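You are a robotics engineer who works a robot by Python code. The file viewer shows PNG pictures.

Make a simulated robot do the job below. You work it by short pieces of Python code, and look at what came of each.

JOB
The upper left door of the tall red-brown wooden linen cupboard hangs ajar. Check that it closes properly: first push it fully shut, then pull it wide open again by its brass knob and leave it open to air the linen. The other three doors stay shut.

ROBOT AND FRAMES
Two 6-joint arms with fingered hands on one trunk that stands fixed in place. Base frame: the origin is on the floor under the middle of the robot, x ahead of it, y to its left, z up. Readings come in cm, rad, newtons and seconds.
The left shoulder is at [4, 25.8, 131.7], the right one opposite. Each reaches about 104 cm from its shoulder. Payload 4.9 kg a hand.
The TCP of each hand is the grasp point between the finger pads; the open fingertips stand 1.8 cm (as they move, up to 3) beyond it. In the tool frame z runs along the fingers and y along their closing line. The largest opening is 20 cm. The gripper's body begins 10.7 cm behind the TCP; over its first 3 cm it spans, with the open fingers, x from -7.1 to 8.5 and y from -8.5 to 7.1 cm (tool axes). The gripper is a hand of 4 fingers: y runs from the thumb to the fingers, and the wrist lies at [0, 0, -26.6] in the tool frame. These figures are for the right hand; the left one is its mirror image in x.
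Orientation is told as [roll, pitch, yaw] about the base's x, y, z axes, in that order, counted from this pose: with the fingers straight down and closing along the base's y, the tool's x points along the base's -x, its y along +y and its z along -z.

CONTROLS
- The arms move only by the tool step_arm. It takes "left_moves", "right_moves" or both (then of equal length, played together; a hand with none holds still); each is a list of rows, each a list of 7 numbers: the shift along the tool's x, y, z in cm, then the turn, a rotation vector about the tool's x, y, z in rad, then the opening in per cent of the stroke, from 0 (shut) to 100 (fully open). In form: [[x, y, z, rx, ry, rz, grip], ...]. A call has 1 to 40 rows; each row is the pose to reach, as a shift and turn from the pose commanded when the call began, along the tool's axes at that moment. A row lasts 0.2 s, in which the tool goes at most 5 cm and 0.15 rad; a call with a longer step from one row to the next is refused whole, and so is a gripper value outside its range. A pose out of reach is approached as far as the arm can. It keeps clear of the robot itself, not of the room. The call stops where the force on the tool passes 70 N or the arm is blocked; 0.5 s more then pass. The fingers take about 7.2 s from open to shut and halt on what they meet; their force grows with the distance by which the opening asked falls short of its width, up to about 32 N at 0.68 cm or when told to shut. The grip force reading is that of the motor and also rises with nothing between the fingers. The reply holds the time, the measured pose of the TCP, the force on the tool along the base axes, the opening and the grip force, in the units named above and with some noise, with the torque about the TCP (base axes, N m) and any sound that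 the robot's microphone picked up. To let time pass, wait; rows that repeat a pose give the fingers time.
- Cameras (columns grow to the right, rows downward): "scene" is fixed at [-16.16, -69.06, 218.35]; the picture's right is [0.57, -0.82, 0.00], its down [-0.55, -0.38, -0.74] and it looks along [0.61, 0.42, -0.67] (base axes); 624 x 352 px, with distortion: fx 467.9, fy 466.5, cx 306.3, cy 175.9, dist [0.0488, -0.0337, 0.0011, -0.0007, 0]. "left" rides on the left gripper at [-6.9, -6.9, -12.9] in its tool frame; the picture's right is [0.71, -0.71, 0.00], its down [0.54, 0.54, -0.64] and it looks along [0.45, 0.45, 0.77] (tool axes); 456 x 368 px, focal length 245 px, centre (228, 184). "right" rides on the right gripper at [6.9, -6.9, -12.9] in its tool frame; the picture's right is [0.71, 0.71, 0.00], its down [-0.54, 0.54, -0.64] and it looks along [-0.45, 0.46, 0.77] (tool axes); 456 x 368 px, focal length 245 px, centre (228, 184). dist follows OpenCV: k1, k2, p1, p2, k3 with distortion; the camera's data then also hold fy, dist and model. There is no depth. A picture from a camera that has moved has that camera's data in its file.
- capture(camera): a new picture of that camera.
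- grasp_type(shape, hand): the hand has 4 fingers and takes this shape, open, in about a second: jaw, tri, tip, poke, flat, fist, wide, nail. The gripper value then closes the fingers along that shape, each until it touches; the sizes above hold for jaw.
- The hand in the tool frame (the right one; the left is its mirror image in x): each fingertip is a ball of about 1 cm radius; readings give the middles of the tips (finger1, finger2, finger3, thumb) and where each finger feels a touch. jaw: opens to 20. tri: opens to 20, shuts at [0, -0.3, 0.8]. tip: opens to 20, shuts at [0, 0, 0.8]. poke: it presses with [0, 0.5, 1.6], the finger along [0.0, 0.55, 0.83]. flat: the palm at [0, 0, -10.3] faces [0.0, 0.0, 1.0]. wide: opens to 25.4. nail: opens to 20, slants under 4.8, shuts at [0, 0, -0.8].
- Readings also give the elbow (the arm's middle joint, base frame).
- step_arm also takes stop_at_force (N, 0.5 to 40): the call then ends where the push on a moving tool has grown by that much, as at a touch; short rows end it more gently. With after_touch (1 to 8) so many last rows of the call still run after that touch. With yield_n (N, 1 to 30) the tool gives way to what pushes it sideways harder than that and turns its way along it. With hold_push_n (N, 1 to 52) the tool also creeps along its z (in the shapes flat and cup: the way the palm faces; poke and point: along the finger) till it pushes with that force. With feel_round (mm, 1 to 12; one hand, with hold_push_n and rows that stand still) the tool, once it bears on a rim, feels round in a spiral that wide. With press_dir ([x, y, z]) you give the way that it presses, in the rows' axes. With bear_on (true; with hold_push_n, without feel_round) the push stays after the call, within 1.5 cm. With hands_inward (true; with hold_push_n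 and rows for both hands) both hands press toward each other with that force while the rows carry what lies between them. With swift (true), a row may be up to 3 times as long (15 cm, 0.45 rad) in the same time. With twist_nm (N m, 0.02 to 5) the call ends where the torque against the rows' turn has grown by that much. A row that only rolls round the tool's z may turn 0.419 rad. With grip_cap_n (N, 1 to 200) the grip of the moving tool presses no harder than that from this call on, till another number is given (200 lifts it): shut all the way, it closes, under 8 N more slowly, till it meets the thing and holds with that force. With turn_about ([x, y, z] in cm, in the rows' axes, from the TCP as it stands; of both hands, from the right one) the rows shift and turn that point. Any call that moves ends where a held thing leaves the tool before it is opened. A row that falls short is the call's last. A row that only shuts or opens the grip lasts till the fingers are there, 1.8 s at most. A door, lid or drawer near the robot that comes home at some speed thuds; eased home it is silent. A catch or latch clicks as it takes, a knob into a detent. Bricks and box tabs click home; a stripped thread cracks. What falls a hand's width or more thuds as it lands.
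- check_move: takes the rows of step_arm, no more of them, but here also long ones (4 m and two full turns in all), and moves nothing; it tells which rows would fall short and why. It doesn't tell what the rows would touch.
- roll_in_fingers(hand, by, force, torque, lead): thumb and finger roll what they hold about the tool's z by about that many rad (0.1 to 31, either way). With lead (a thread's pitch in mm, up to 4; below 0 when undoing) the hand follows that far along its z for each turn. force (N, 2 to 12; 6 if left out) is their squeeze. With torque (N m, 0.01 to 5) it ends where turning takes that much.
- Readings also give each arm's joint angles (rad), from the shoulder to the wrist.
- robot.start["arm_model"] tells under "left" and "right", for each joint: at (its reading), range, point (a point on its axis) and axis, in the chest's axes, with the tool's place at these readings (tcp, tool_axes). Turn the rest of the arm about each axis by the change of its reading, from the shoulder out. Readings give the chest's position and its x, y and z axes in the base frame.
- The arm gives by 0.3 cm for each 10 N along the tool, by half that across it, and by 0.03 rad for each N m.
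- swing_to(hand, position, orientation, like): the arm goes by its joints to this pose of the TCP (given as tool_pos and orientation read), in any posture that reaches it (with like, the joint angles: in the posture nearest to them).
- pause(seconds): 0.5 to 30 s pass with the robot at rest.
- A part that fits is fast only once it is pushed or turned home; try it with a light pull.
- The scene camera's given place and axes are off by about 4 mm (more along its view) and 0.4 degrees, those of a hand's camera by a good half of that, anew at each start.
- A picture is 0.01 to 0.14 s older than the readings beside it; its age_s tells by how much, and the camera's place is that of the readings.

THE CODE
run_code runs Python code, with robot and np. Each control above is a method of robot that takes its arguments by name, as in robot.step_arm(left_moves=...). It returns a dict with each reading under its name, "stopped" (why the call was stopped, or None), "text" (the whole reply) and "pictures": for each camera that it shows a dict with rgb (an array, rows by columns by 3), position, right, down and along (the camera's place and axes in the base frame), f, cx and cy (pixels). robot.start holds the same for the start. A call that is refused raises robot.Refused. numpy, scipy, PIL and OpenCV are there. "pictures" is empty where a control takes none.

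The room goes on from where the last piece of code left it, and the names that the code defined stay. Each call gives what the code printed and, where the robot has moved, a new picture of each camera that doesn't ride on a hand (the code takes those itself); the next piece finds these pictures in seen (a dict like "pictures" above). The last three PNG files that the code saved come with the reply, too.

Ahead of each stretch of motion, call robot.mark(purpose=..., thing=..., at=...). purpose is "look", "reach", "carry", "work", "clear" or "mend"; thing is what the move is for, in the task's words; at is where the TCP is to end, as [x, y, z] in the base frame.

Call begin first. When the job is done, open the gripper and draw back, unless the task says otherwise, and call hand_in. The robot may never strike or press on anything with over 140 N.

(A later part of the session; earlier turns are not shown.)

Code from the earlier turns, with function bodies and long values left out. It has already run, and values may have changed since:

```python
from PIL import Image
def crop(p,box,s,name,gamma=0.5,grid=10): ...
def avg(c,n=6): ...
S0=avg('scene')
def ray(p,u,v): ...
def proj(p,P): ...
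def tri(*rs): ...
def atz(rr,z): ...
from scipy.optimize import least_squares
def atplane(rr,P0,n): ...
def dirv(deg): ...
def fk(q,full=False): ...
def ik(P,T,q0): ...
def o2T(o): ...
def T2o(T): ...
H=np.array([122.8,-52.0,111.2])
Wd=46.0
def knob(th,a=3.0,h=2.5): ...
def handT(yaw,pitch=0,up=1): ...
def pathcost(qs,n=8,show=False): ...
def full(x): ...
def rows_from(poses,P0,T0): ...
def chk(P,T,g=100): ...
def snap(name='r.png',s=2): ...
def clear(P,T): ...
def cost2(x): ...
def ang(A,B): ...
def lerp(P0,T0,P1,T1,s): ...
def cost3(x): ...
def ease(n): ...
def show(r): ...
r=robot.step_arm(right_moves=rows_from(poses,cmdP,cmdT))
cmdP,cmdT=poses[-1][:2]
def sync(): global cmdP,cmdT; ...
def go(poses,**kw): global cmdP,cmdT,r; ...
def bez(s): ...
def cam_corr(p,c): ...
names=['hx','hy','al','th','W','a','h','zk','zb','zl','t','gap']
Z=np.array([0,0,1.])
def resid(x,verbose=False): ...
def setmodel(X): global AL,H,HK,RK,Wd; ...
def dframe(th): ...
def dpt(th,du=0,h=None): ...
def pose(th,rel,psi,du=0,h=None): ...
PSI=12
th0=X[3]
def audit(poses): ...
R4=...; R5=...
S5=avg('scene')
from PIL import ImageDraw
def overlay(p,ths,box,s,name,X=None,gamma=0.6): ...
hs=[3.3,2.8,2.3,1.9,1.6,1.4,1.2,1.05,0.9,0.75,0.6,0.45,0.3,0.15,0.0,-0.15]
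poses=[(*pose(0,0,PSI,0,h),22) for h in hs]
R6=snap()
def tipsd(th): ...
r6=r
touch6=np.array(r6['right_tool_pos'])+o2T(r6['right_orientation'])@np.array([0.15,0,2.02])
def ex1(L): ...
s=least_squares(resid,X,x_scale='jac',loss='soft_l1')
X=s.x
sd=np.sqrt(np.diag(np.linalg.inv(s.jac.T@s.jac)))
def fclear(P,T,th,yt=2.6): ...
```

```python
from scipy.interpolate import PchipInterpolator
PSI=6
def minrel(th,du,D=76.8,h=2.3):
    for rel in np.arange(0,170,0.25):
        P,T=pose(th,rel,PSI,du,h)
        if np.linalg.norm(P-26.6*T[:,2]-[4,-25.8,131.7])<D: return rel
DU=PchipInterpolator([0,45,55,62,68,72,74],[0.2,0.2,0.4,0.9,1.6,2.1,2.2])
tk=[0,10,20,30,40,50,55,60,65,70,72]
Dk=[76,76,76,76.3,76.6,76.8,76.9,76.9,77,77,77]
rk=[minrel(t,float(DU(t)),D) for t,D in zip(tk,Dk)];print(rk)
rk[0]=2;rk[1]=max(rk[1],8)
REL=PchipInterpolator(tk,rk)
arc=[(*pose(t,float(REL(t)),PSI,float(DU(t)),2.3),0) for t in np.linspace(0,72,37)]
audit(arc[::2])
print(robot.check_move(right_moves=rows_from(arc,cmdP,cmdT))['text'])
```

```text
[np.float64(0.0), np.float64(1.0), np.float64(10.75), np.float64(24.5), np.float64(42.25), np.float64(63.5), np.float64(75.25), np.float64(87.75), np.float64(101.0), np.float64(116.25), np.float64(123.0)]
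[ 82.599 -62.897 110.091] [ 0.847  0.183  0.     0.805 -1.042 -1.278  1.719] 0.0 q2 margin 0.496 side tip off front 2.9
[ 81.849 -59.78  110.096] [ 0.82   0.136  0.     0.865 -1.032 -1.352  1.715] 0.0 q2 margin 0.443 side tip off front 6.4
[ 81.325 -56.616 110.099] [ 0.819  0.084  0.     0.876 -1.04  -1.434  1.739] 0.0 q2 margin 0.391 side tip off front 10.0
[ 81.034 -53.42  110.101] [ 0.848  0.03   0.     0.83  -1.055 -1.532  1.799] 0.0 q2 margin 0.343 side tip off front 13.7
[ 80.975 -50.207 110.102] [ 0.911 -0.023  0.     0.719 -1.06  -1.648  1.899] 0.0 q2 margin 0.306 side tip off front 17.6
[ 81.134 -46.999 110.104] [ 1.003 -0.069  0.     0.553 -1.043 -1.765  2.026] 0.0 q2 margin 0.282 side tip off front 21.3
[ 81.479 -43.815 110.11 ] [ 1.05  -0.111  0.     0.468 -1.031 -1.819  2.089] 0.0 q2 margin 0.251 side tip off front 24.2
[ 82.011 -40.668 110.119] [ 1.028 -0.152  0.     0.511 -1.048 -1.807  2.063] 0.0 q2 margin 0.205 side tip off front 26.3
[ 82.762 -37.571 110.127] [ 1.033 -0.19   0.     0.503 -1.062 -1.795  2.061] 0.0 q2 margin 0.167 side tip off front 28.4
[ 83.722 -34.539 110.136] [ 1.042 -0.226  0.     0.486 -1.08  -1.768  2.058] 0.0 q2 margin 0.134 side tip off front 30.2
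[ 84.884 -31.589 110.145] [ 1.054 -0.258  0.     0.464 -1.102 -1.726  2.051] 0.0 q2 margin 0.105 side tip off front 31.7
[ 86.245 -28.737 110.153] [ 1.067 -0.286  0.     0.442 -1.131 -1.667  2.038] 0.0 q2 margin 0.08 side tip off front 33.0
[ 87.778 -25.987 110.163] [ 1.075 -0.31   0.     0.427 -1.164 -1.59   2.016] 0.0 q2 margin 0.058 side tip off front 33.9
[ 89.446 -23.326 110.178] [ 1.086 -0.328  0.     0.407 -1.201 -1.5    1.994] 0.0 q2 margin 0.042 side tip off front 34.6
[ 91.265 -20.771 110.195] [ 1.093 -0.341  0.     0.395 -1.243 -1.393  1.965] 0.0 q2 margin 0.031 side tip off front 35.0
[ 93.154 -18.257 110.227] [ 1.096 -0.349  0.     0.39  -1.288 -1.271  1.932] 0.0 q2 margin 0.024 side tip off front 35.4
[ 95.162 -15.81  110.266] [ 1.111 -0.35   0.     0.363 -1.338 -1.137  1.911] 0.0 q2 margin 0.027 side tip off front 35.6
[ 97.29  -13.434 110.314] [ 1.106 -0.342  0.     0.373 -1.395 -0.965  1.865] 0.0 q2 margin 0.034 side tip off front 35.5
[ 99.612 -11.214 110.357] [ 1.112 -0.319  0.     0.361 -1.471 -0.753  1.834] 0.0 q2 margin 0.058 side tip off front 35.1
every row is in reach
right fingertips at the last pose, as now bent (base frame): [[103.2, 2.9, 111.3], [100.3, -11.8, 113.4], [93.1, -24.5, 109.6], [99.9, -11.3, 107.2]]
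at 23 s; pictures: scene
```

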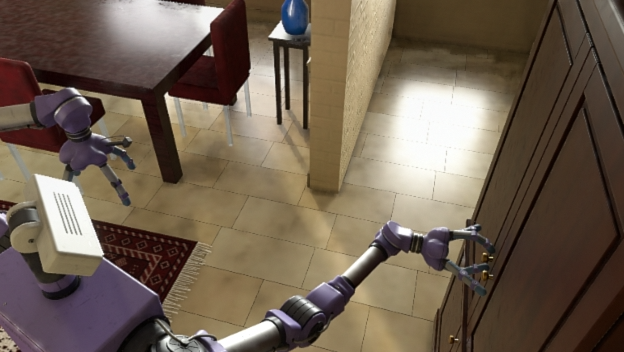

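```python
rk[:5]=[2,10,20,31,45];REL=PchipInterpolator(tk,rk)
Pg,Tg=pose(0,2,PSI,0.2,2.25)
poses=[(*lerp(cmdP,cmdT,Pg,Tg,s_),21.2) for s_ in (0.4,0.8,1)]+[(Pg,Tg,0)]
robot.mark(purpose='reach',thing='brass knob of the upper left door',at=[float(v) for v in Pg])
go(poses,grip_cap_n=20);R7=snap();print(tipsd(0))
overlay(R7,[(0,0),(0,2*X[5]+X[11])],(130,110,280,230),7,'b.png')
```

```text
stopped None t 25.5
right_tool_pos: [82.57, -63.08, 110.09]
right_orientation: [1.563, -0.114, -2.775]
right_wrist_force: [0.4, 0.1, -0.2]
right_wrist_torque: [0.01, 0.0, -0.01]
right_gripper_width: 2.33
right_gripper_force: 19.8
right_shape: tip
right_fingertips: [[12.98, 0.0, -0.07], [0.04, 2.01, 0.8], [-13.0, 0.01, -0.15], [-0.06, -2.11, 0.78]]
right_touch: [-, [-0.02, 1.33, 0.9], -, [0.01, -1.4, 0.84]]
right_joint angles: [0.845, 0.187, 0.0, 0.812, -1.035, -1.272, 1.702]
right_elbow: [33.66, -32.95, 110.06]
right joints allow a turn about the tool's z of: [1.222, -4.712]
err [-0.045 -0.136 -0.001] 0.011243762182752845
[[-12.569   3.524  -1.454]
 [  0.013   2.131   2.009]
 [ 13.223   2.565   1.512]
 [  0.582   2.16   -2.073]]
at 26 s; pictures: scene, r.png, b.png
```

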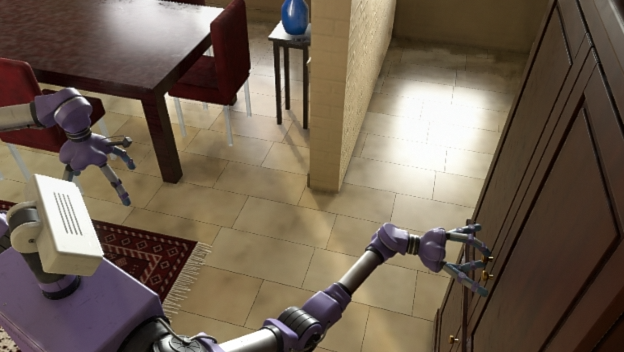

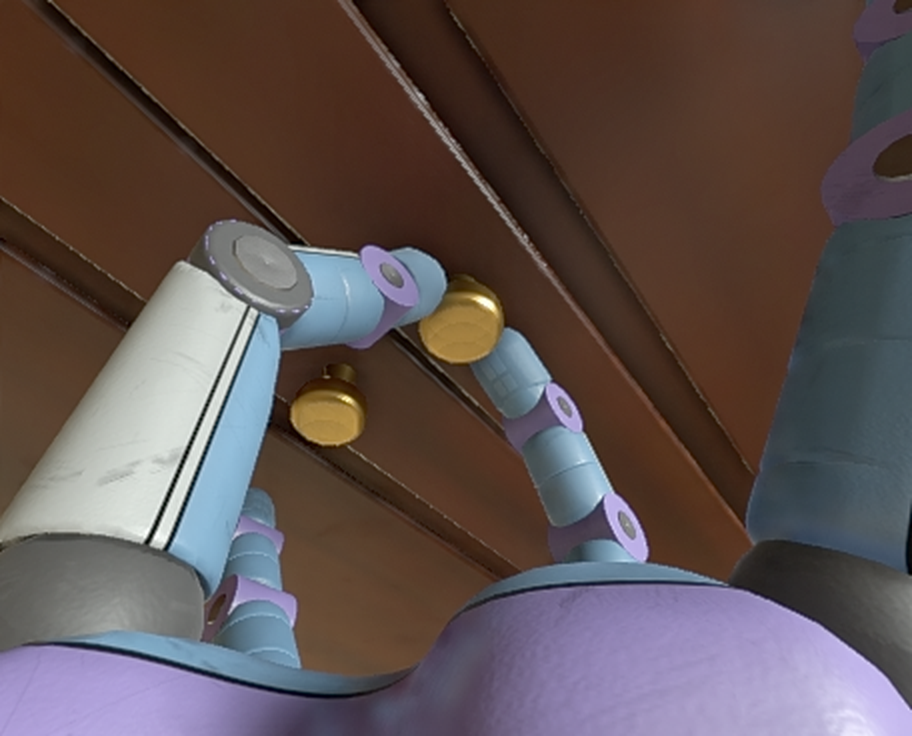

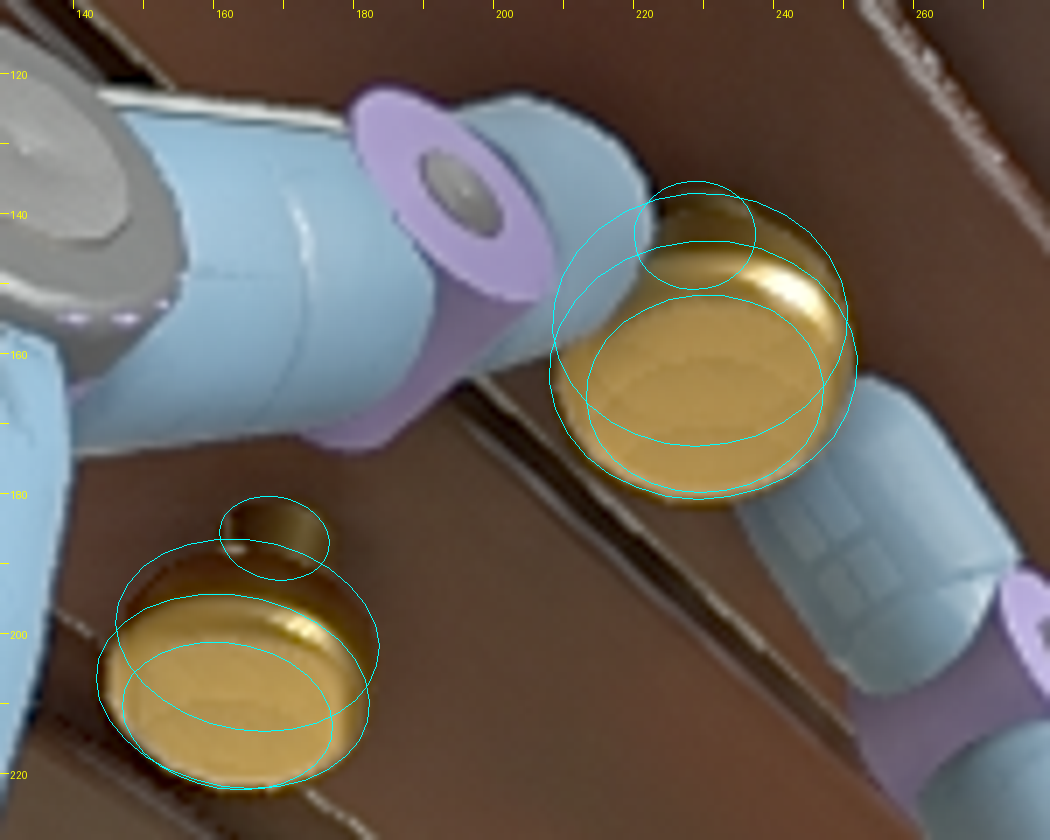

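```python
DU=PchipInterpolator([0,45,55,62,68,72,74],[0.2,0.2,0.3,0.6,1.2,1.6,1.7])
ths=np.cumsum([.3,.5,.8,1.1,1.4,1.7]+[2.0]*15+[1.7,1.3,.8,.4]);print(ths[-1])
poses=[(*pose(t,float(REL(t)),PSI,float(DU(t)),2.25),0) for t in ths]
robot.mark(purpose='work',thing='brass knob of the upper left door',at=[float(v) for v in poses[-1][0]])
go(poses);R8=snap();print(tipsd(ths[-1]))
overlay(R8,[(ths[-1],0)],(160,100,290,220),7,'b.png')
```

```text
39.99999999999999
stopped None t 31.0
right_tool_pos: [84.49, -31.35, 110.27]
right_orientation: [1.498, -0.074, -2.727]
right_wrist_force: [-7.0, 3.3, -0.8]
right_wrist_torque: [-0.02, -0.02, -0.11]
right_gripper_width: 2.14
right_gripper_force: 20.1
right_shape: tip
right_fingertips: [[11.53, -0.04, 0.7], [-0.21, 1.49, 0.57], [-11.49, 0.02, 0.55], [-0.03, -1.86, 0.76]]
right_touch: [-, [-0.01, 1.11, 1.17], -, [0.12, -1.17, 0.84]]
right_joint angles: [0.941, -0.269, 0.0, 0.67, -1.148, -1.644, 1.918]
right_elbow: [34.89, -16.07, 113.05]
right joints allow a turn about the tool's z of: [1.047, -4.887]
err [-0.341  0.3    0.122] 0.002147562029520564
[[-7.422 10.614 -0.741]
 [ 0.781  2.421  1.659]
 [ 8.894 -5.529  1.032]
 [ 0.868  2.411 -1.701]]
at 31 s; pictures: scene, r.png, b.png
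```

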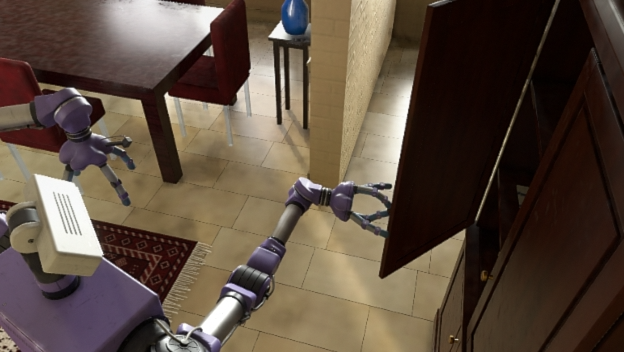

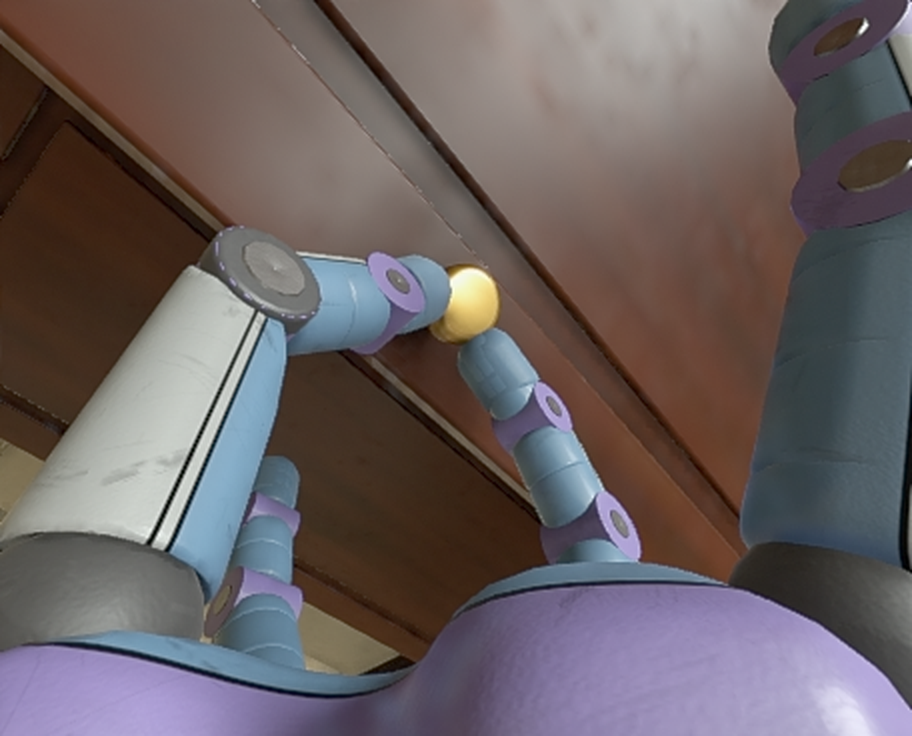

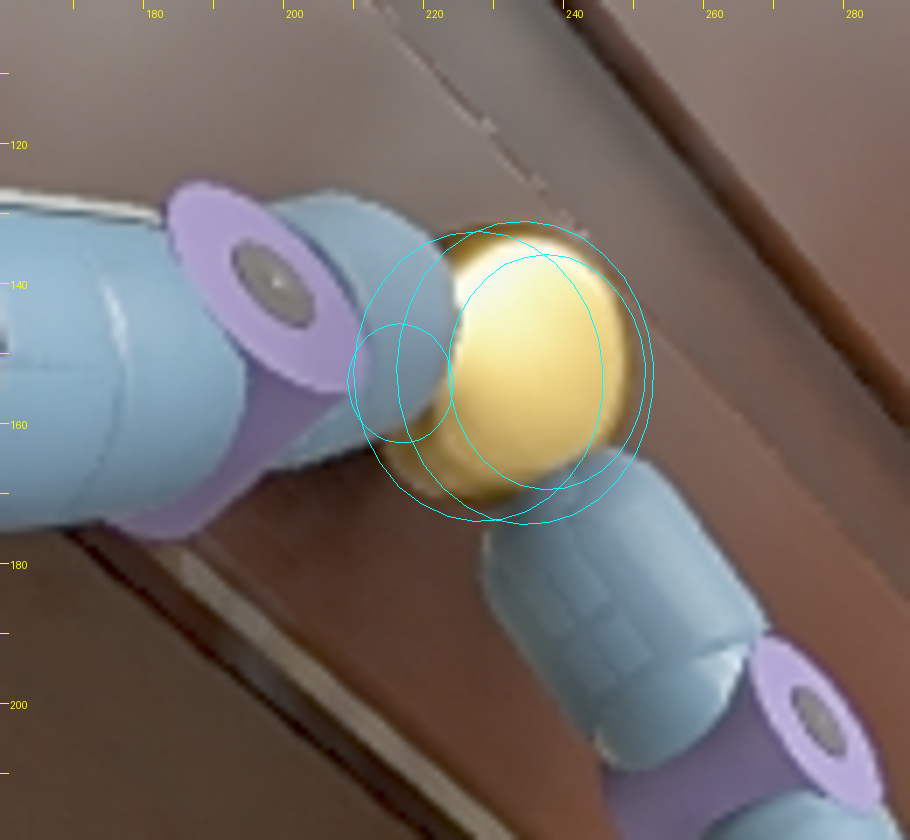

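```python
S8=avg('scene');crop(S8,(365,170,415,290),9,'a.png',grid=5)
def edge_angle(p,guess):
    c=cam_corr(p,X[12:18]);g=p['rgb'].mean(2);out=[]
    for z in list(range(82,100,3))+list(range(126,160,4)):
        e,n=dframe(guess);E=H+e*Wd;E[2]=z
        u,v=proj(c,E)[0];v=int(round(v));us=np.arange(int(u)-12,int(u)+12)
        if v<0 or v>351: continue
        row=g[v,us];d=row[:-1]-row[1:];k=int(np.argmax(d));
        if k<2 or k>len(d)-3: continue
        w=np.maximum(d[k-2:k+3],0);ue=((us[k-2:k+3]+.5)*w).sum()/w.sum()
        o,rr=ray(c,ue,v)
        f=lambda t:[np.cross(np.r_[(H+dframe(t[0])[0]*Wd-o)[:2],0],np.r_[rr[:2],0])[2]]
        out.append(least_squares(f,[guess]).x[0])
    return round(float(np.median(out)),2),np.round(out,1)
print(edge_angle(S0,25),X[3]);print(edge_angle(S8,40))
overlay(R8,[(39.55,0)],(160,100,290,220),7,'b.png')
print(tipsd(39.55))
```

```text
(24.72, array([24.7, 24.8, 24.7, 24.7, 24.8, 24.7, 24.7, 24.7, 24.8, 24.7, 24.7,
       24.8, 24.7, 24.7, 24.7])) 24.894694771508245
(39.36, array([39.4, 39.4, 39.4, 39.5, 39.5, 39.4, 39.3, 39.4, 39.4, 39.3, 39.3,
       39.4, 39.3, 39.3, 39.3]))
[[-7.506 10.914 -0.741]
 [ 0.761  2.785  1.659]
 [ 8.936 -5.1    1.032]
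 [ 0.848  2.776 -1.701]]
at 31 s; pictures: a.png, b.png
```

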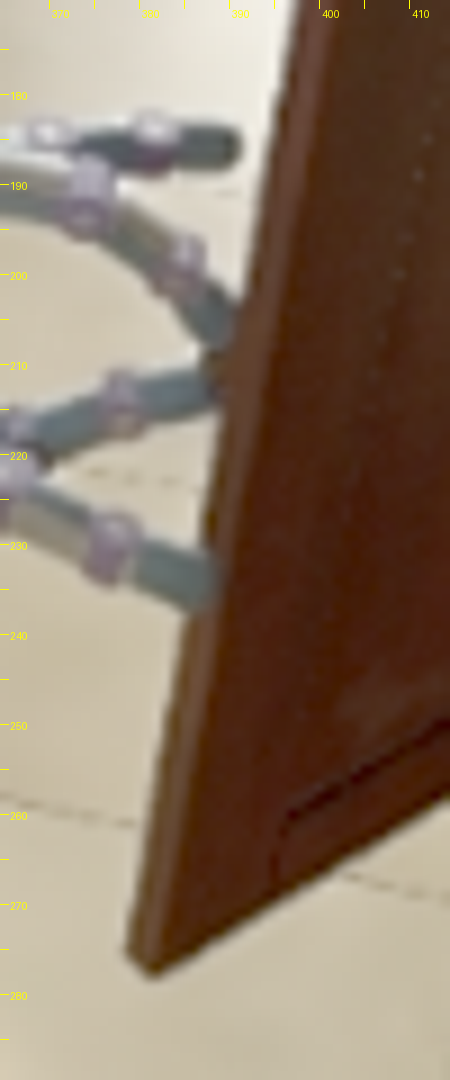

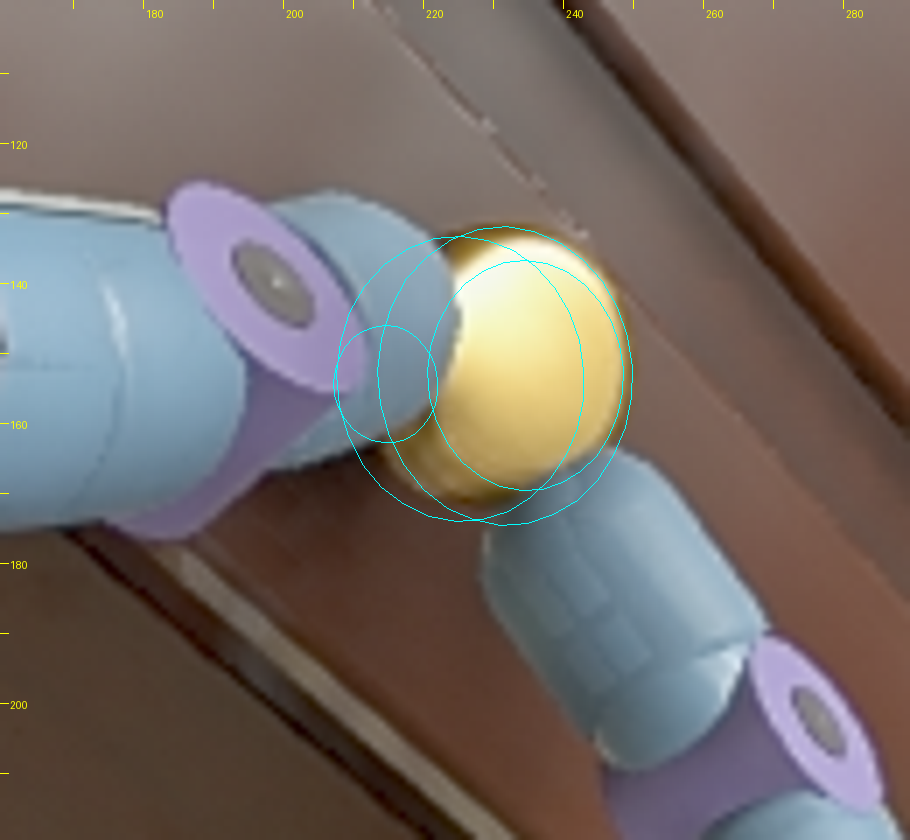

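```python
th1=39.5
Pg,Tg=pose(th1,47,PSI,-0.1,1.75)
Pm=np.array(r['right_tool_pos'])
poses=[(Pm,cmdT,19),(Pm,cmdT,19.5)]+[(*lerp(Pm,cmdT,Pg,Tg,s_),19.5) for s_ in (0.4,0.8,1)]+[(Pg,Tg,0)]
robot.mark(purpose='mend',thing='brass knob of the upper left door',at=[float(v) for v in Pg])
go(poses,grip_cap_n=10);R9=snap();S9=avg('scene');a9=edge_angle(S9,40)[0]+.17;print(a9);print(tipsd(a9))
overlay(R9,[(a9,0)],(160,100,290,220),7,'b.png')
```

```text
stopped None t 34.5
right_tool_pos: [84.74, -32.76, 110.21]
right_orientation: [1.488, -0.071, -2.678]
right_wrist_force: [0.6, 0.5, -0.2]
right_wrist_torque: [0.09, -0.03, 0.03]
right_gripper_width: 2.05
right_gripper_force: 9.9
right_shape: tip
right_fingertips: [[13.28, -0.02, -0.26], [-0.1, 1.58, 0.6], [-13.35, -0.07, -0.25], [-0.03, -1.86, 0.76]]
right_touch: [-, [0.26, 1.18, 0.6], -, [-0.14, -1.65, 1.04]]
right_joint angles: [0.871, -0.253, 0.0, 0.801, -1.162, -1.548, 1.81]
right_elbow: [33.91, -16.51, 110.94]
right joints allow a turn about the tool's z of: [1.222, -4.712]
err [ 0.001 -0.155  0.092] 0.006863331695286096
40.1
[[-8.23  11.682 -0.798]
 [-0.101  1.187  1.671]
 [ 9.554 -8.054  1.04 ]
 [ 0.109  1.141 -1.767]]
at 34 s; pictures: scene, r.png, b.png
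```

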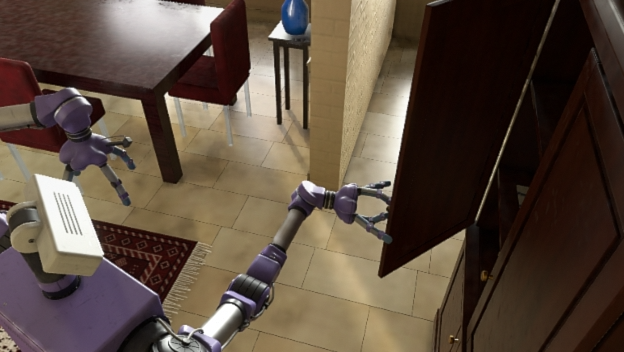

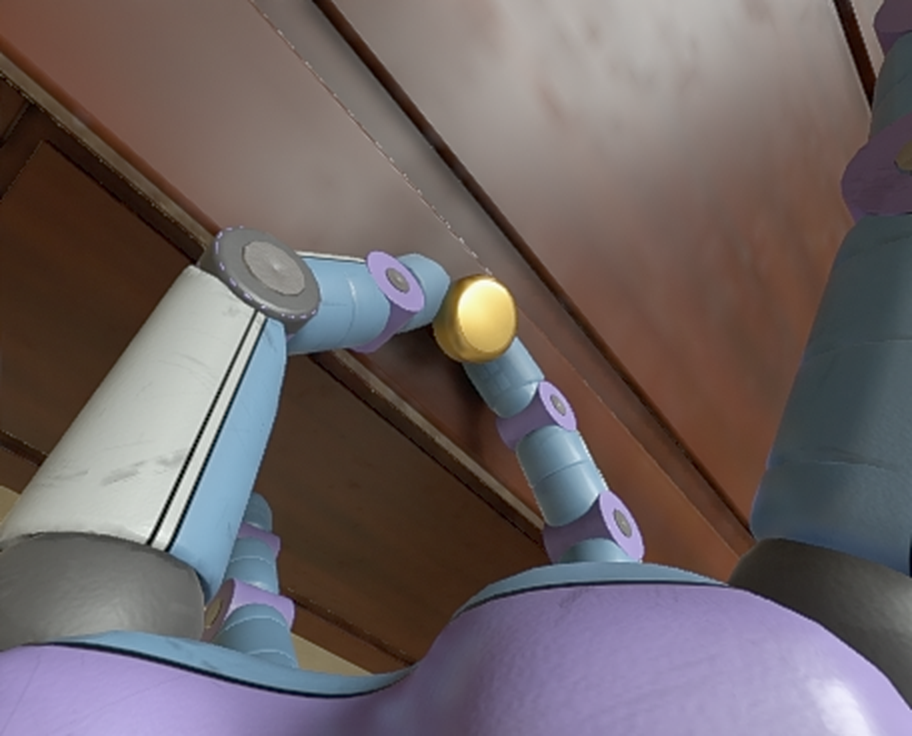

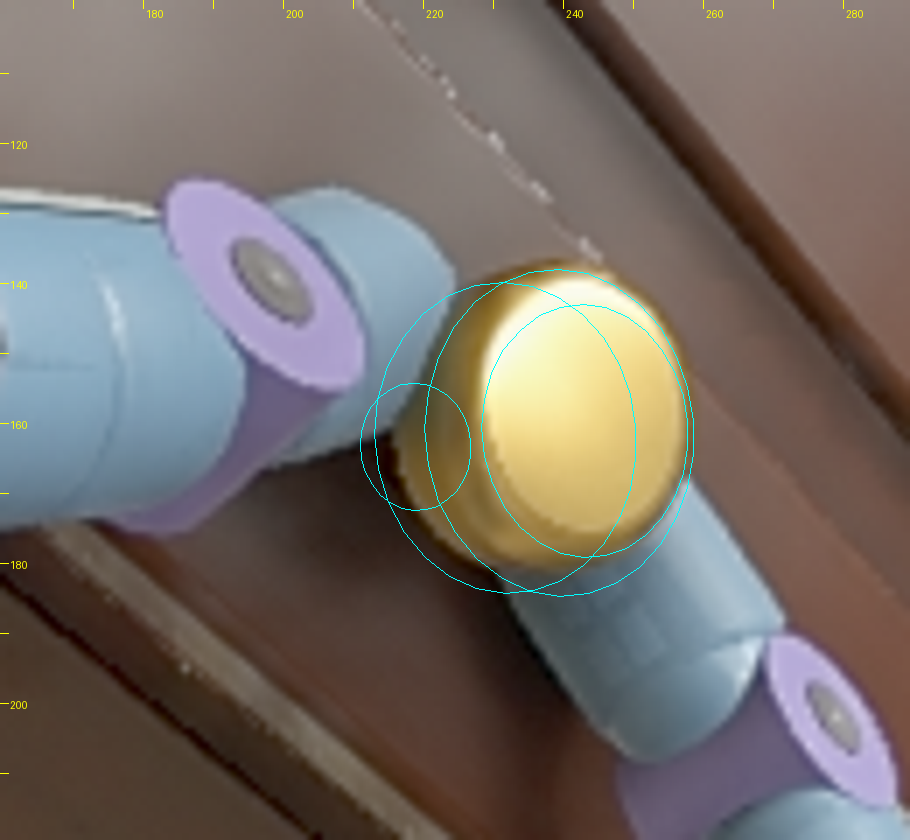

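```python
tk=[40.1,45,50,55,60,62.5];Dk=[76,76.3,76.7,76.9,77,77]
rk=[minrel(t,-0.1,D,1.2) for t,D in zip(tk,Dk)];rk[0]=47.6;rk[1]=max(rk[1],54);rk[2]=max(rk[2],62);print(rk)
REL=PchipInterpolator(tk,rk)
ths=40.1+(62.5-40.1)*ease(18)
poses=[(*pose(t,float(REL(t)),PSI,-0.1,1.25),0) for t in ths]
audit(poses[::3]);t=robot.check_move(right_moves=rows_from(poses,cmdP,cmdT))['text'];print(t)
if t.startswith('every row'):
    robot.mark(purpose='work',thing='brass knob of the upper left door',at=[float(v) for v in poses[-1][0]])
    go(poses);R10=snap();S10=avg('scene');a10=edge_angle(S10,62)[0]+.17;print(a10);print(tipsd(a10))
    overlay(R10,[(a10,0)],(160,100,290,220),7,'b.png')
```

```text
[47.6, 54, np.float64(62.5), np.float64(74.0), np.float64(86.25), np.float64(93.0)]
[ 84.971 -32.105 110.12 ] [ 0.895 -0.258  0.     0.755 -1.165 -1.563  1.843] 0.0 q2 margin 0.067 side tip off front 29.9
[ 86.039 -29.826 110.124] [ 0.955 -0.279  0.     0.645 -1.165 -1.58   1.904] 0.0 q2 margin 0.06 side tip off front 31.4
[ 87.634 -26.91  110.129] [ 1.04  -0.301  0.     0.493 -1.169 -1.572  1.977] 0.0 q2 margin 0.058 side tip off front 33.1
[ 89.603 -23.874 110.135] [ 1.09  -0.321  0.     0.401 -1.199 -1.495  1.996] 0.0 q2 margin 0.051 side tip off front 34.0
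[ 91.697 -21.153 110.139] [ 1.104 -0.333  0.     0.378 -1.246 -1.375  1.97 ] 0.0 q2 margin 0.042 side tip off front 34.4
[ 93.551 -19.081 110.141] [ 1.117 -0.336  0.     0.353 -1.289 -1.262  1.95 ] 0.0 q2 margin 0.042 side tip off front 34.5
every row is in reach
right fingertips at the last pose, as now bent (base frame): [[102.7, -8.0, 110.2], [94.7, -18.8, 111.7], [85.3, -28.2, 110.1], [94.6, -18.6, 108.3]]
stopped None t 38.8
right_tool_pos: [94.14, -18.23, 110.24]
right_orientation: [1.463, -0.004, -2.287]
right_wrist_force: [-2.7, 2.1, 1.4]
right_wrist_torque: [-0.09, 0.06, -0.31]
right_gripper_width: 1.57
right_gripper_force: 10.3
right_shape: tip
right_fingertips: [[11.64, 0.01, 0.55], [-0.03, 1.31, 0.62], [-11.62, 0.02, 0.64], [0.0, -1.4, 0.63]]
right_touch: [-, [0.5, 1.04, 1.04], -, [0.5, -0.91, 0.82]]
right_joint angles: [1.093, -0.339, 0.0, 0.4, -1.3, -1.206, 1.897]
right_elbow: [36.79, -13.43, 118.47]
right joints allow a turn about the tool's z of: [1.047, -4.887]
err [-0.293 -0.042  0.099] 0.010689166053774783
61.65
[[ 0.7   13.316  0.077]
 [ 0.1    1.665  1.408]
 [-0.169 -9.928  0.17 ]
 [ 0.382  1.675 -1.287]]
at 39 s; pictures: scene, r.png, b.png
```

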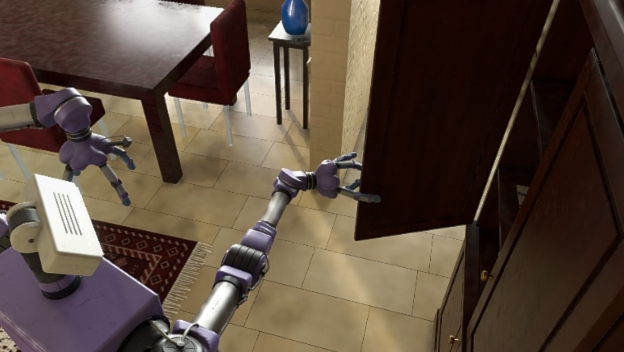

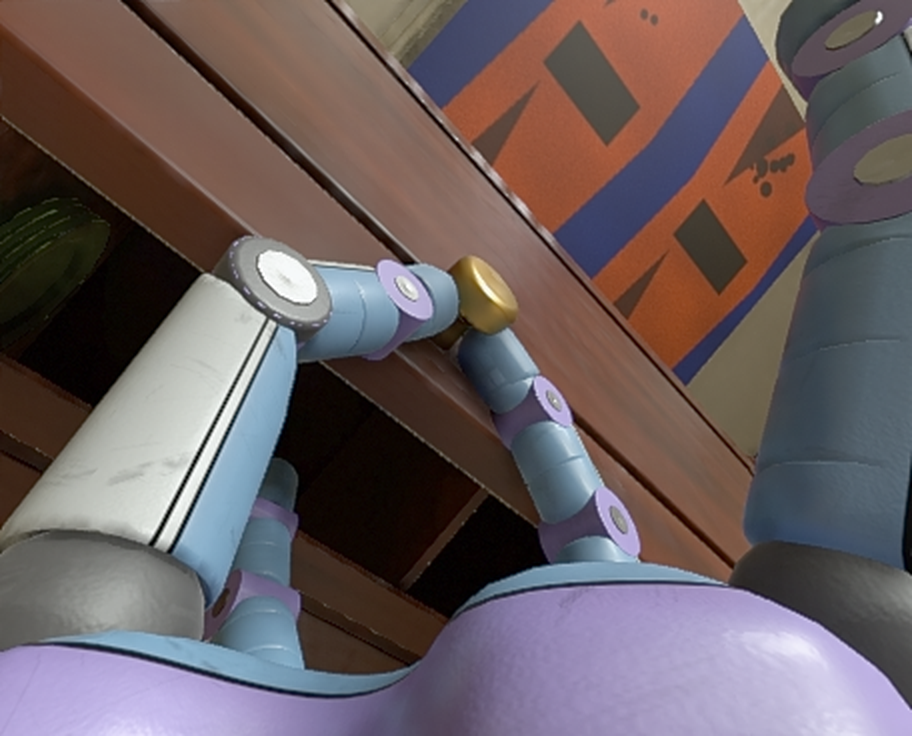

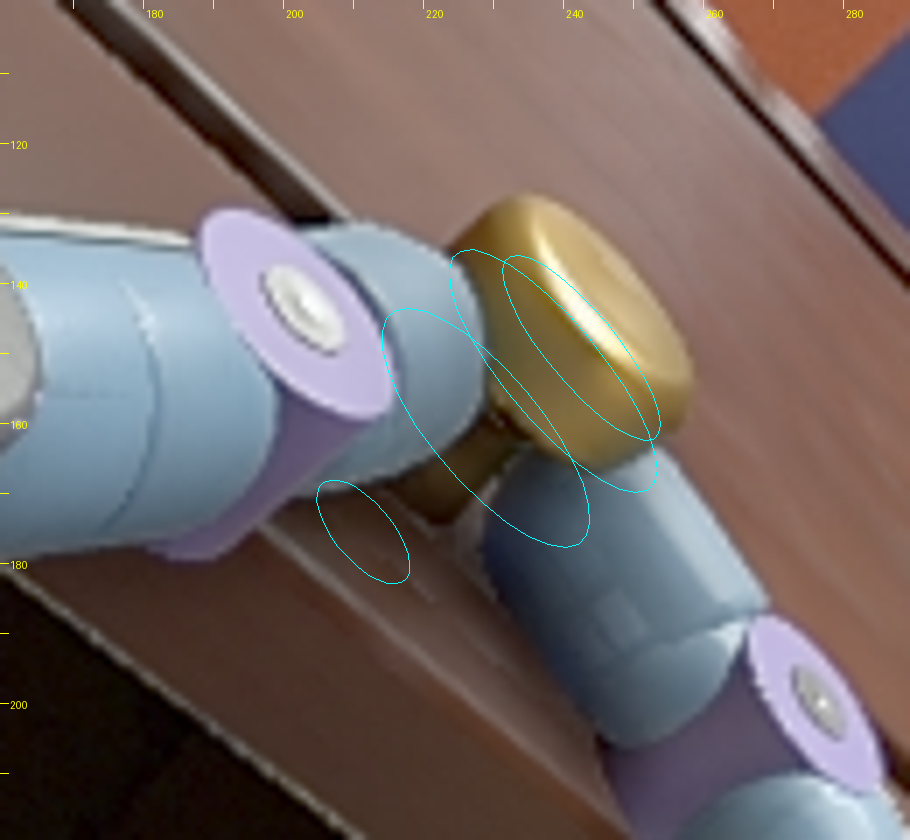

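```python
def edge_pts(p,guess):
    c=cam_corr(p,X[12:18]);g=p['rgb'].mean(2);out=[]
    for z in (84,95,130,150):
        e,n=dframe(guess);E=H+e*Wd;E[2]=z
        u,v=proj(c,E)[0];v=int(round(v));us=np.arange(int(u)-8,int(u)+8)
        row=g[v,us];d=row[:-1]-row[1:];k=int(np.argmax(d))
        w=np.maximum(d[k-2:k+3],0);out.append((((us[k-2:k+3]+.5)*w).sum()/w.sum()-0.3,v))
    return out
E9,E10=edge_pts(S9,40),edge_pts(S10,62)
def ex2(L):
    P_,L_,pt,W,a,h,zk,x=[L[k] for k in 'P_ L_ pt W a h zk x'.split()]
    P_(R9,pt(x[24],W-a,h,zk),(236.7,158.6),1.2);L_(S9,pt(x[24],W,0,0),Z,E9)
    P_(R10,pt(x[25],W-a,h,zk),(240,147.3),1.2);P_(R10,pt(x[25],W-a,0,zk),(219.5,167),1.5);L_(S10,pt(x[25],W,0,0),Z,E10)
    L_(R10,pt(x[25],0,0,0),Z,[(171,0),(342,189)],1.2)
extra=[ex1,ex2]
s=least_squares(resid,np.r_[X[:24],40.1,62.3],x_scale='jac',loss='soft_l1');X=s.x;setmodel(X)
sd=np.sqrt(np.diag(np.linalg.inv(s.jac.T@s.jac)))
for n_,v,e in zip(names,X,sd):print(n_,round(v,2),round(e,2))
print(X[12:],s.fun[-17:]);a10=X[25];print(tipsd(a10))
overlay(R10,[(a10,0)],(160,100,290,220),7,'b.png')
for th in (64,68,70,72,73,74,75,76):
    for du,h in ((1.0,2.3),(1.4,2.3),(1.8,2.3),(1.8,2.6),(2.0,2.6)):
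        rel=minrel(th,du,77.2,h);P,T=pose(th,rel,PSI,du,h);q,e_=ik(P,T,r['right_joint angles'])
        print(th,du,h,rel,round(fclear(P,T,th,np.sqrt(2.2**2-du**2)),2),q,round(e_,2))
print(fclear(np.array(r['right_tool_pos']),o2T(r['right_orientation']),a10,1.35))
```

```text
hx 126.7 0.36
hy -51.23 0.17
al 18.7 0.28
th 25.07 0.23
W 48.3 0.35
a 3.04 0.07
h 2.3 0.07
zk 110.06 0.08
zb 79.23 0.3
zl 63.9 0.33
t 1.85 0.11
gap 0.41 0.13
[-0.104 -0.125 -0.382  0.001  0.003 -0.002  0.026  0.235  0.137  0.001
 -0.     0.001 40.363 62.933] [-0.358  0.403  1.443 -0.196 -0.216  0.038 -0.224  1.603  0.228 -0.871
  0.684  0.331  0.233  0.108  0.516  0.266 -1.286]
[[  1.195  12.586   0.088]
 [  0.336   0.951   1.42 ]
 [ -0.191 -10.633   0.182]
 [  0.618   0.954  -1.275]]
64 1.0 2.3 97.5 0.69 [ 1.134 -0.345  0.     0.323 -1.337 -1.152  1.938] 0.0
64 1.4 2.3 97.0 0.77 [ 1.139 -0.351  0.     0.313 -1.333 -1.17   1.949] 0.0
64 1.8 2.3 96.5 0.85 [ 1.145 -0.357  0.     0.301 -1.329 -1.189  1.961] 0.0
64 1.8 2.6 97.25 1.12 [ 1.138 -0.357  0.     0.313 -1.335 -1.172  1.949] 0.0
64 2.0 2.6 97.0 1.16 [ 1.142 -0.36   0.     0.307 -1.333 -1.181  1.956] 0.0
68 1.0 2.3 109.25 0.09 [ 1.15  -0.33   0.     0.294 -1.407 -0.975  1.918] 0.0
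68 1.4 2.3 109.0 0.26 [ 1.136 -0.337  0.     0.318 -1.4   -0.985  1.905] 0.0
68 1.8 2.3 108.5 0.43 [ 1.142 -0.343  0.     0.308 -1.397 -1.004  1.916] 0.0
68 1.8 2.6 109.25 0.68 [ 1.144 -0.342  0.     0.305 -1.404 -0.987  1.914] 0.0
68 2.0 2.6 109.0 0.77 [ 1.147 -0.345  0.     0.299 -1.403 -0.996  1.92 ] 0.0
70 1.0 2.3 115.75 -0.26 [ 1.149 -0.317  0.     0.295 -1.448 -0.867  1.899] 0.0
70 1.4 2.3 115.5 -0.06 [ 1.136 -0.324  0.     0.319 -1.439 -0.877  1.885] 0.0
70 1.8 2.3 115.0 0.16 [ 1.14  -0.331  0.     0.311 -1.436 -0.896  1.894] 0.0
70 1.8 2.6 115.75 0.4 [ 1.147 -0.329  0.     0.299 -1.446 -0.879  1.899] 0.0
70 2.0 2.6 115.5 0.52 [ 1.15  -0.332  0.     0.294 -1.445 -0.889  1.904] 0.0
72 1.0 2.3 123.0 -0.69 [ 1.138 -0.299  0.     0.316 -1.491 -0.737  1.866] 0.0
72 1.4 2.3 122.5 -0.41 [ 1.138 -0.306  0.     0.315 -1.486 -0.755  1.87 ] 0.0
72 1.8 2.3 122.0 -0.14 [ 1.14  -0.314  0.     0.311 -1.483 -0.774  1.876] 0.0
72 1.8 2.6 123.0 0.06 [ 1.138 -0.31   0.     0.315 -1.49  -0.749  1.87 ] 0.0
72 2.0 2.6 122.75 0.2 [ 1.139 -0.314  0.     0.313 -1.489 -0.759  1.872] 0.0
73 1.0 2.3 126.75 -0.91 [ 1.143 -0.288  0.     0.307 -1.524 -0.669  1.869] 0.0
73 1.4 2.3 126.25 -0.61 [ 1.142 -0.295  0.     0.309 -1.518 -0.688  1.869] 0.0
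73 1.8 2.3 125.75 -0.3 [ 1.142 -0.303  0.     0.309 -1.512 -0.706  1.872] 0.0
73 1.8 2.6 126.75 -0.13 [ 1.145 -0.299  0.     0.303 -1.525 -0.682  1.873] 0.0
73 2.0 2.6 126.5 0.04 [ 1.144 -0.303  0.     0.303 -1.522 -0.691  1.874] 0.0
74 1.0 2.3 130.75 -1.14 [ 1.15  -0.275  0.     0.293 -1.568 -0.596  1.881] 0.0
74 1.4 2.3 130.25 -0.82 [ 1.146 -0.282  0.     0.3   -1.557 -0.614  1.875] 0.0
74 1.8 2.3 129.75 -0.5 [ 1.144 -0.29   0.     0.304 -1.548 -0.632  1.872] 0.0
74 1.8 2.6 131.0 -0.34 [ 1.14  -0.285  0.     0.311 -1.558 -0.6    1.864] 0.0
74 2.0 2.6 130.75 -0.17 [ 1.139 -0.289  0.     0.313 -1.553 -0.609  1.862] 0.0
75 1.0 2.3 135.5 -1.27 [ 1.143 -0.257  0.     0.306 -1.611 -0.5    1.874] 0.0
75 1.4 2.3 134.75 -1.06 [ 1.147 -0.266  0.     0.299 -1.604 -0.526  1.88 ] 0.0
75 1.8 2.3 134.25 -0.71 [ 1.141 -0.274  0.     0.309 -1.589 -0.543  1.868] 0.0
75 1.8 2.6 135.5 -0.57 [ 1.146 -0.268  0.     0.301 -1.612 -0.513  1.878] 0.0
75 2.0 2.6 135.25 -0.39 [ 1.143 -0.272  0.     0.306 -1.603 -0.521  1.872] 0.0
76 1.0 2.3 140.75 -1.27 [ 1.149 -0.235  0.     0.295 -1.699 -0.393  1.914] 0.0
76 1.4 2.3 140.0 -1.27 [ 1.145 -0.245  0.     0.302 -1.674 -0.417  1.897] 0.0
76 1.8 2.3 139.25 -0.96 [ 1.144 -0.254  0.     0.304 -1.656 -0.442  1.889] 0.0
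76 1.8 2.6 140.75 -0.85 [ 1.151 -0.246  0.     0.291 -1.696 -0.406  1.915] 0.0
76 2.0 2.6 140.5 -0.65 [ 1.145 -0.25   0.     0.302 -1.679 -0.414  1.898] 0.0
-0.4569549331766074
at 39 s; pictures: b.png
```

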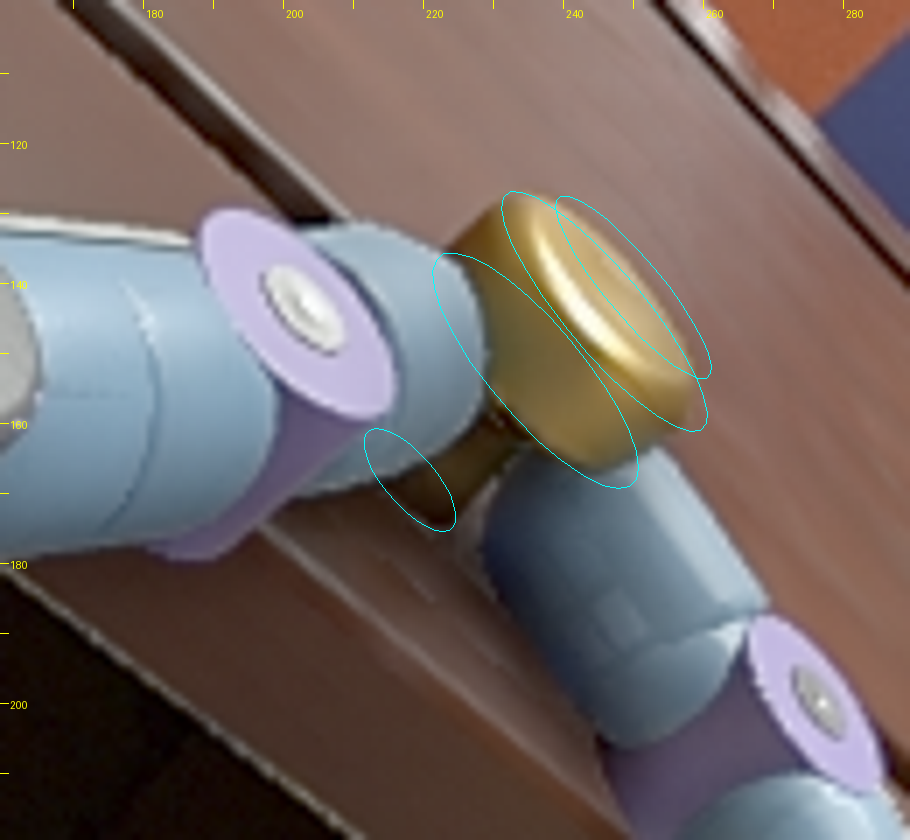

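```python
rel_=minrel(a10,1.25,77.1,2.15);Pg,Tg=pose(a10,rel_,PSI,1.25,2.15)
Pm=np.array(r['right_tool_pos'])+0.1*dframe(a10)[1]
poses=[(Pm,cmdT,15)]+[(*lerp(Pm,cmdT,Pg,Tg,s_),15) for s_ in (0.1,0.4,0.8,1)]+[(Pg,Tg,0)]
poses=[(cmdP,cmdT,15)]+poses[1:]
t=robot.check_move(right_moves=rows_from(poses,cmdP,cmdT))['text'];print(rel_,t)
if t.startswith('every row'):
    robot.mark(purpose='reach',thing='brass knob of the upper left door',at=[float(v) for v in Pg])
    go(poses,grip_cap_n=8);R11=snap();S11=avg('scene');print(edge_angle(S10,62)[0],edge_angle(S11,62)[0]);print(tipsd(a10))
    overlay(R11,[(a10,0)],(160,100,290,220),7,'b.png')
```

```text
94.0 every row is in reach
right fingertips at the last pose, as now bent (base frame): [[102.0, -8.3, 110.3], [94.6, -17.3, 111.5], [87.1, -26.1, 110.1], [94.4, -17.1, 108.8]]
stopped None t 42.3
right_tool_pos: [94.11, -16.73, 110.38]
right_orientation: [1.465, 0.008, -2.27]
right_wrist_force: [-1.8, 2.6, 1.3]
right_wrist_torque: [-0.04, 0.01, -0.01]
right_gripper_width: 1.02
right_gripper_force: 4.4
right_shape: tip
right_fingertips: [[13.7, -0.12, -0.52], [-0.02, 1.34, 0.89], [-13.29, -0.05, -0.29], [0.0, -1.18, 0.71]]
right_touch: [-, [-0.37, 1.16, 1.81], -, [-0.4, -1.04, 1.37]]
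right_joint angles: [1.08, -0.354, 0.0, 0.419, -1.309, -1.199, 1.895]
right_elbow: [36.29, -13.13, 118.15]
right joints allow a turn about the tool's z of: [1.047, -4.887]
err [-0.164  0.01   0.11 ] 0.00366198416899164
62.41 62.0
[[  3.686  15.613   0.369]
 [  1.135   2.032   1.562]
 [  1.488 -11.288   0.199]
 [  1.582   2.04   -0.924]]
at 42 s; pictures: scene, r.png, b.png
```

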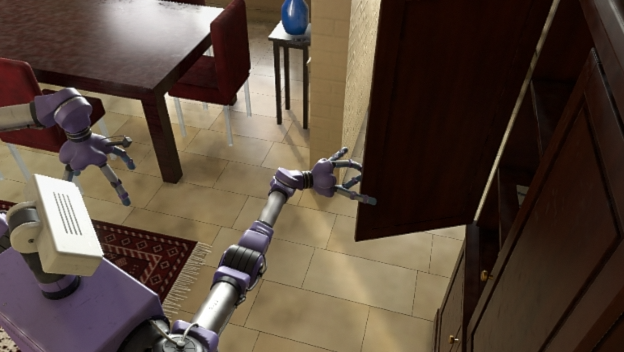

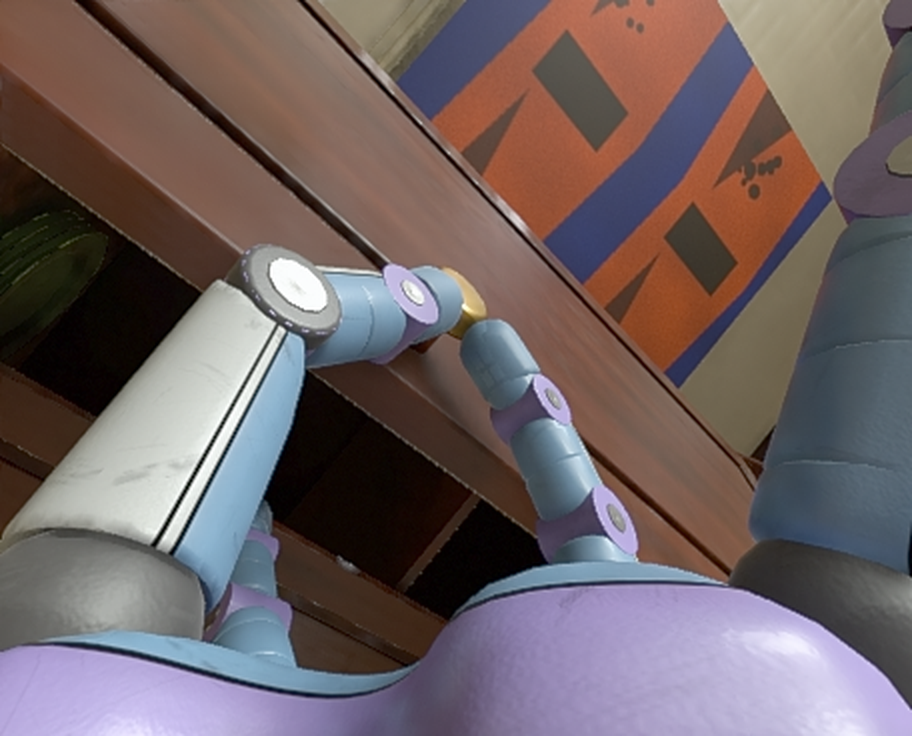

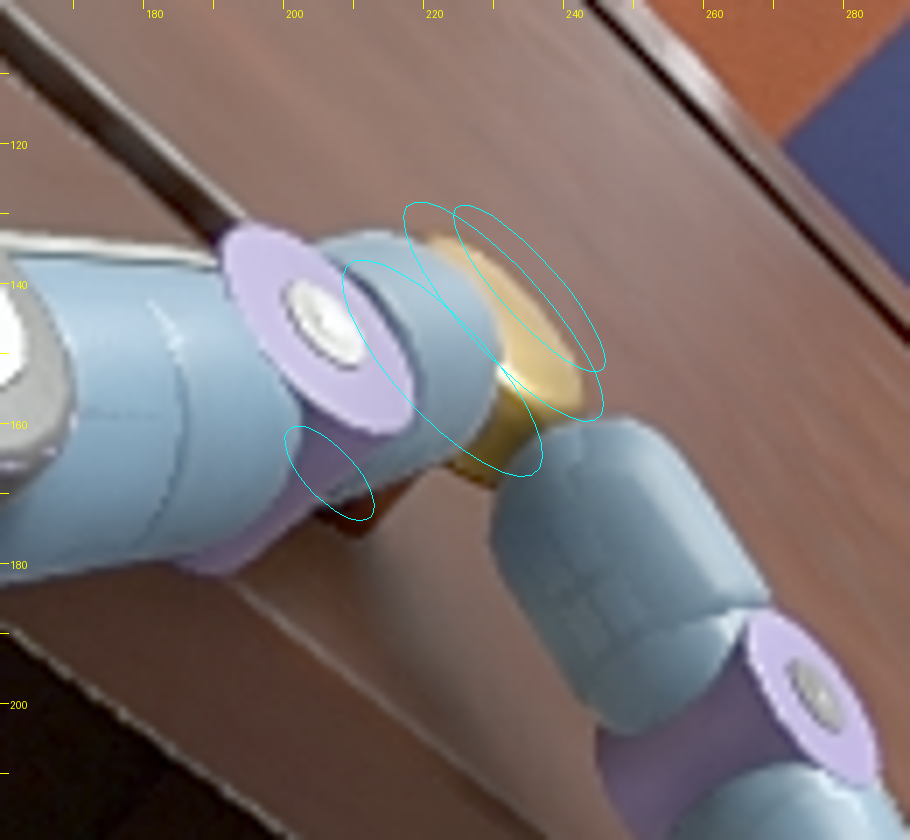

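```python
plan=[(63.2,96.5,1.15,0),(63.9,100,1.1,0),(65.1,104,1.1,0),(66.9,108.5,1.1,0),(69.2,114,1.15,0),(71.9,122,1.3,0),(74.6,130,2.6,22),(77,138,4.6,22),(78.3,145,6.8,22),(78.6,150,8.6,22)]
poses=[(*pose(t,rl,PSI,du,2.15),g) for t,rl,du,g in plan]
audit(poses)
for (t,rl,du,g),(P,T,_) in zip(plan,poses):
    td=min(t,72);e,n=dframe(td)
    pts=np.array([P+T@v for v in np.linspace([-13.3,0,-0.3],[-5,0,-11],10)])-H
    u=pts@e-Wd;v=pts@n
    print(t,round(np.linalg.norm(P-26.6*T[:,2]-[4,-25.8,131.7]),2),'side finger clear',round((np.hypot(np.maximum(u,0),np.maximum(np.maximum(v,-1.85-v),0))-1.1).min(),2))
print(robot.check_move(right_moves=rows_from(poses,cmdP,cmdT))['text'])
```

```text
[ 94.484 -16.686 110.259] [ 1.046 -0.35   0.     0.48  -1.32  -1.14   1.844] 0.0 q2 margin 0.012 side tip off front 35.2
[ 94.914 -16.37  110.253] [ 1.001 -0.346  0.     0.561 -1.324 -1.066  1.773] 0.0 q2 margin 0.004 side tip off front 34.7
[ 95.619 -15.758 110.252] [ 0.989 -0.341  0.     0.581 -1.331 -0.999  1.739] 0.0 q2 margin 0.007 side tip off front 34.4
[ 96.716 -14.852 110.25 ] [ 1.018 -0.334  0.     0.532 -1.354 -0.943  1.754] 0.0 q2 margin 0.02 side tip off front 34.4
[ 98.131 -13.706 110.252] [ 1.076 -0.324  0.     0.427 -1.4   -0.879  1.808] 0.0 q2 margin 0.044 side tip off front 34.4
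[ 99.793 -12.383 110.263] [ 1.126 -0.307  0.     0.337 -1.474 -0.761  1.854] 0.0 q2 margin 0.073 side tip off front 34.1
[100.89  -10.193 110.392] [ 1.206 -0.301  0.     0.19  -1.606 -0.667  1.98 ] 0.0 q2 margin 0.099 side tip off front 34.9
[101.558  -7.563 110.593] [ 1.216 -0.301  0.     0.17  -1.705 -0.56   2.023] 0.1 q2 margin 0.101 side tip off front 36.4
[101.434  -5.213 110.815] [ 1.104 -0.305  0.     0.372 -1.63  -0.418  1.816] 0.0 q2 margin 0.071 side tip off front 37.9
[100.775  -3.602 110.997] [ 1.017 -0.306  0.     0.529 -1.466 -0.304  1.558] 0.0 q2 margin 0.048 side tip off front 39.1
63.2 76.43 side finger clear 5.7
63.9 75.88 side finger clear 5.63
65.1 75.72 side finger clear 5.63
66.9 76.09 side finger clear 5.66
69.2 76.71 side finger clear 5.77
71.9 77.08 side finger clear 5.94
74.6 77.34 side finger clear 3.91
77 77.45 side finger clear 1.04
78.3 76.95 side finger clear -1.1
78.6 76.09 side finger clear -1.1
right hand would fall short: row 2 (row 2: the arm would meet the robot's body; short by 0.3 cm and 0.035 rad; another posture of the arm reaches the last pose)
right fingertips at the last pose, as now bent (base frame): [[100.0, 10.0, 112.3], [101.4, -3.8, 112.3], [100.3, -16.9, 109.8], [101.1, -3.5, 109.8]]
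at 42 s; pictures: scene
```

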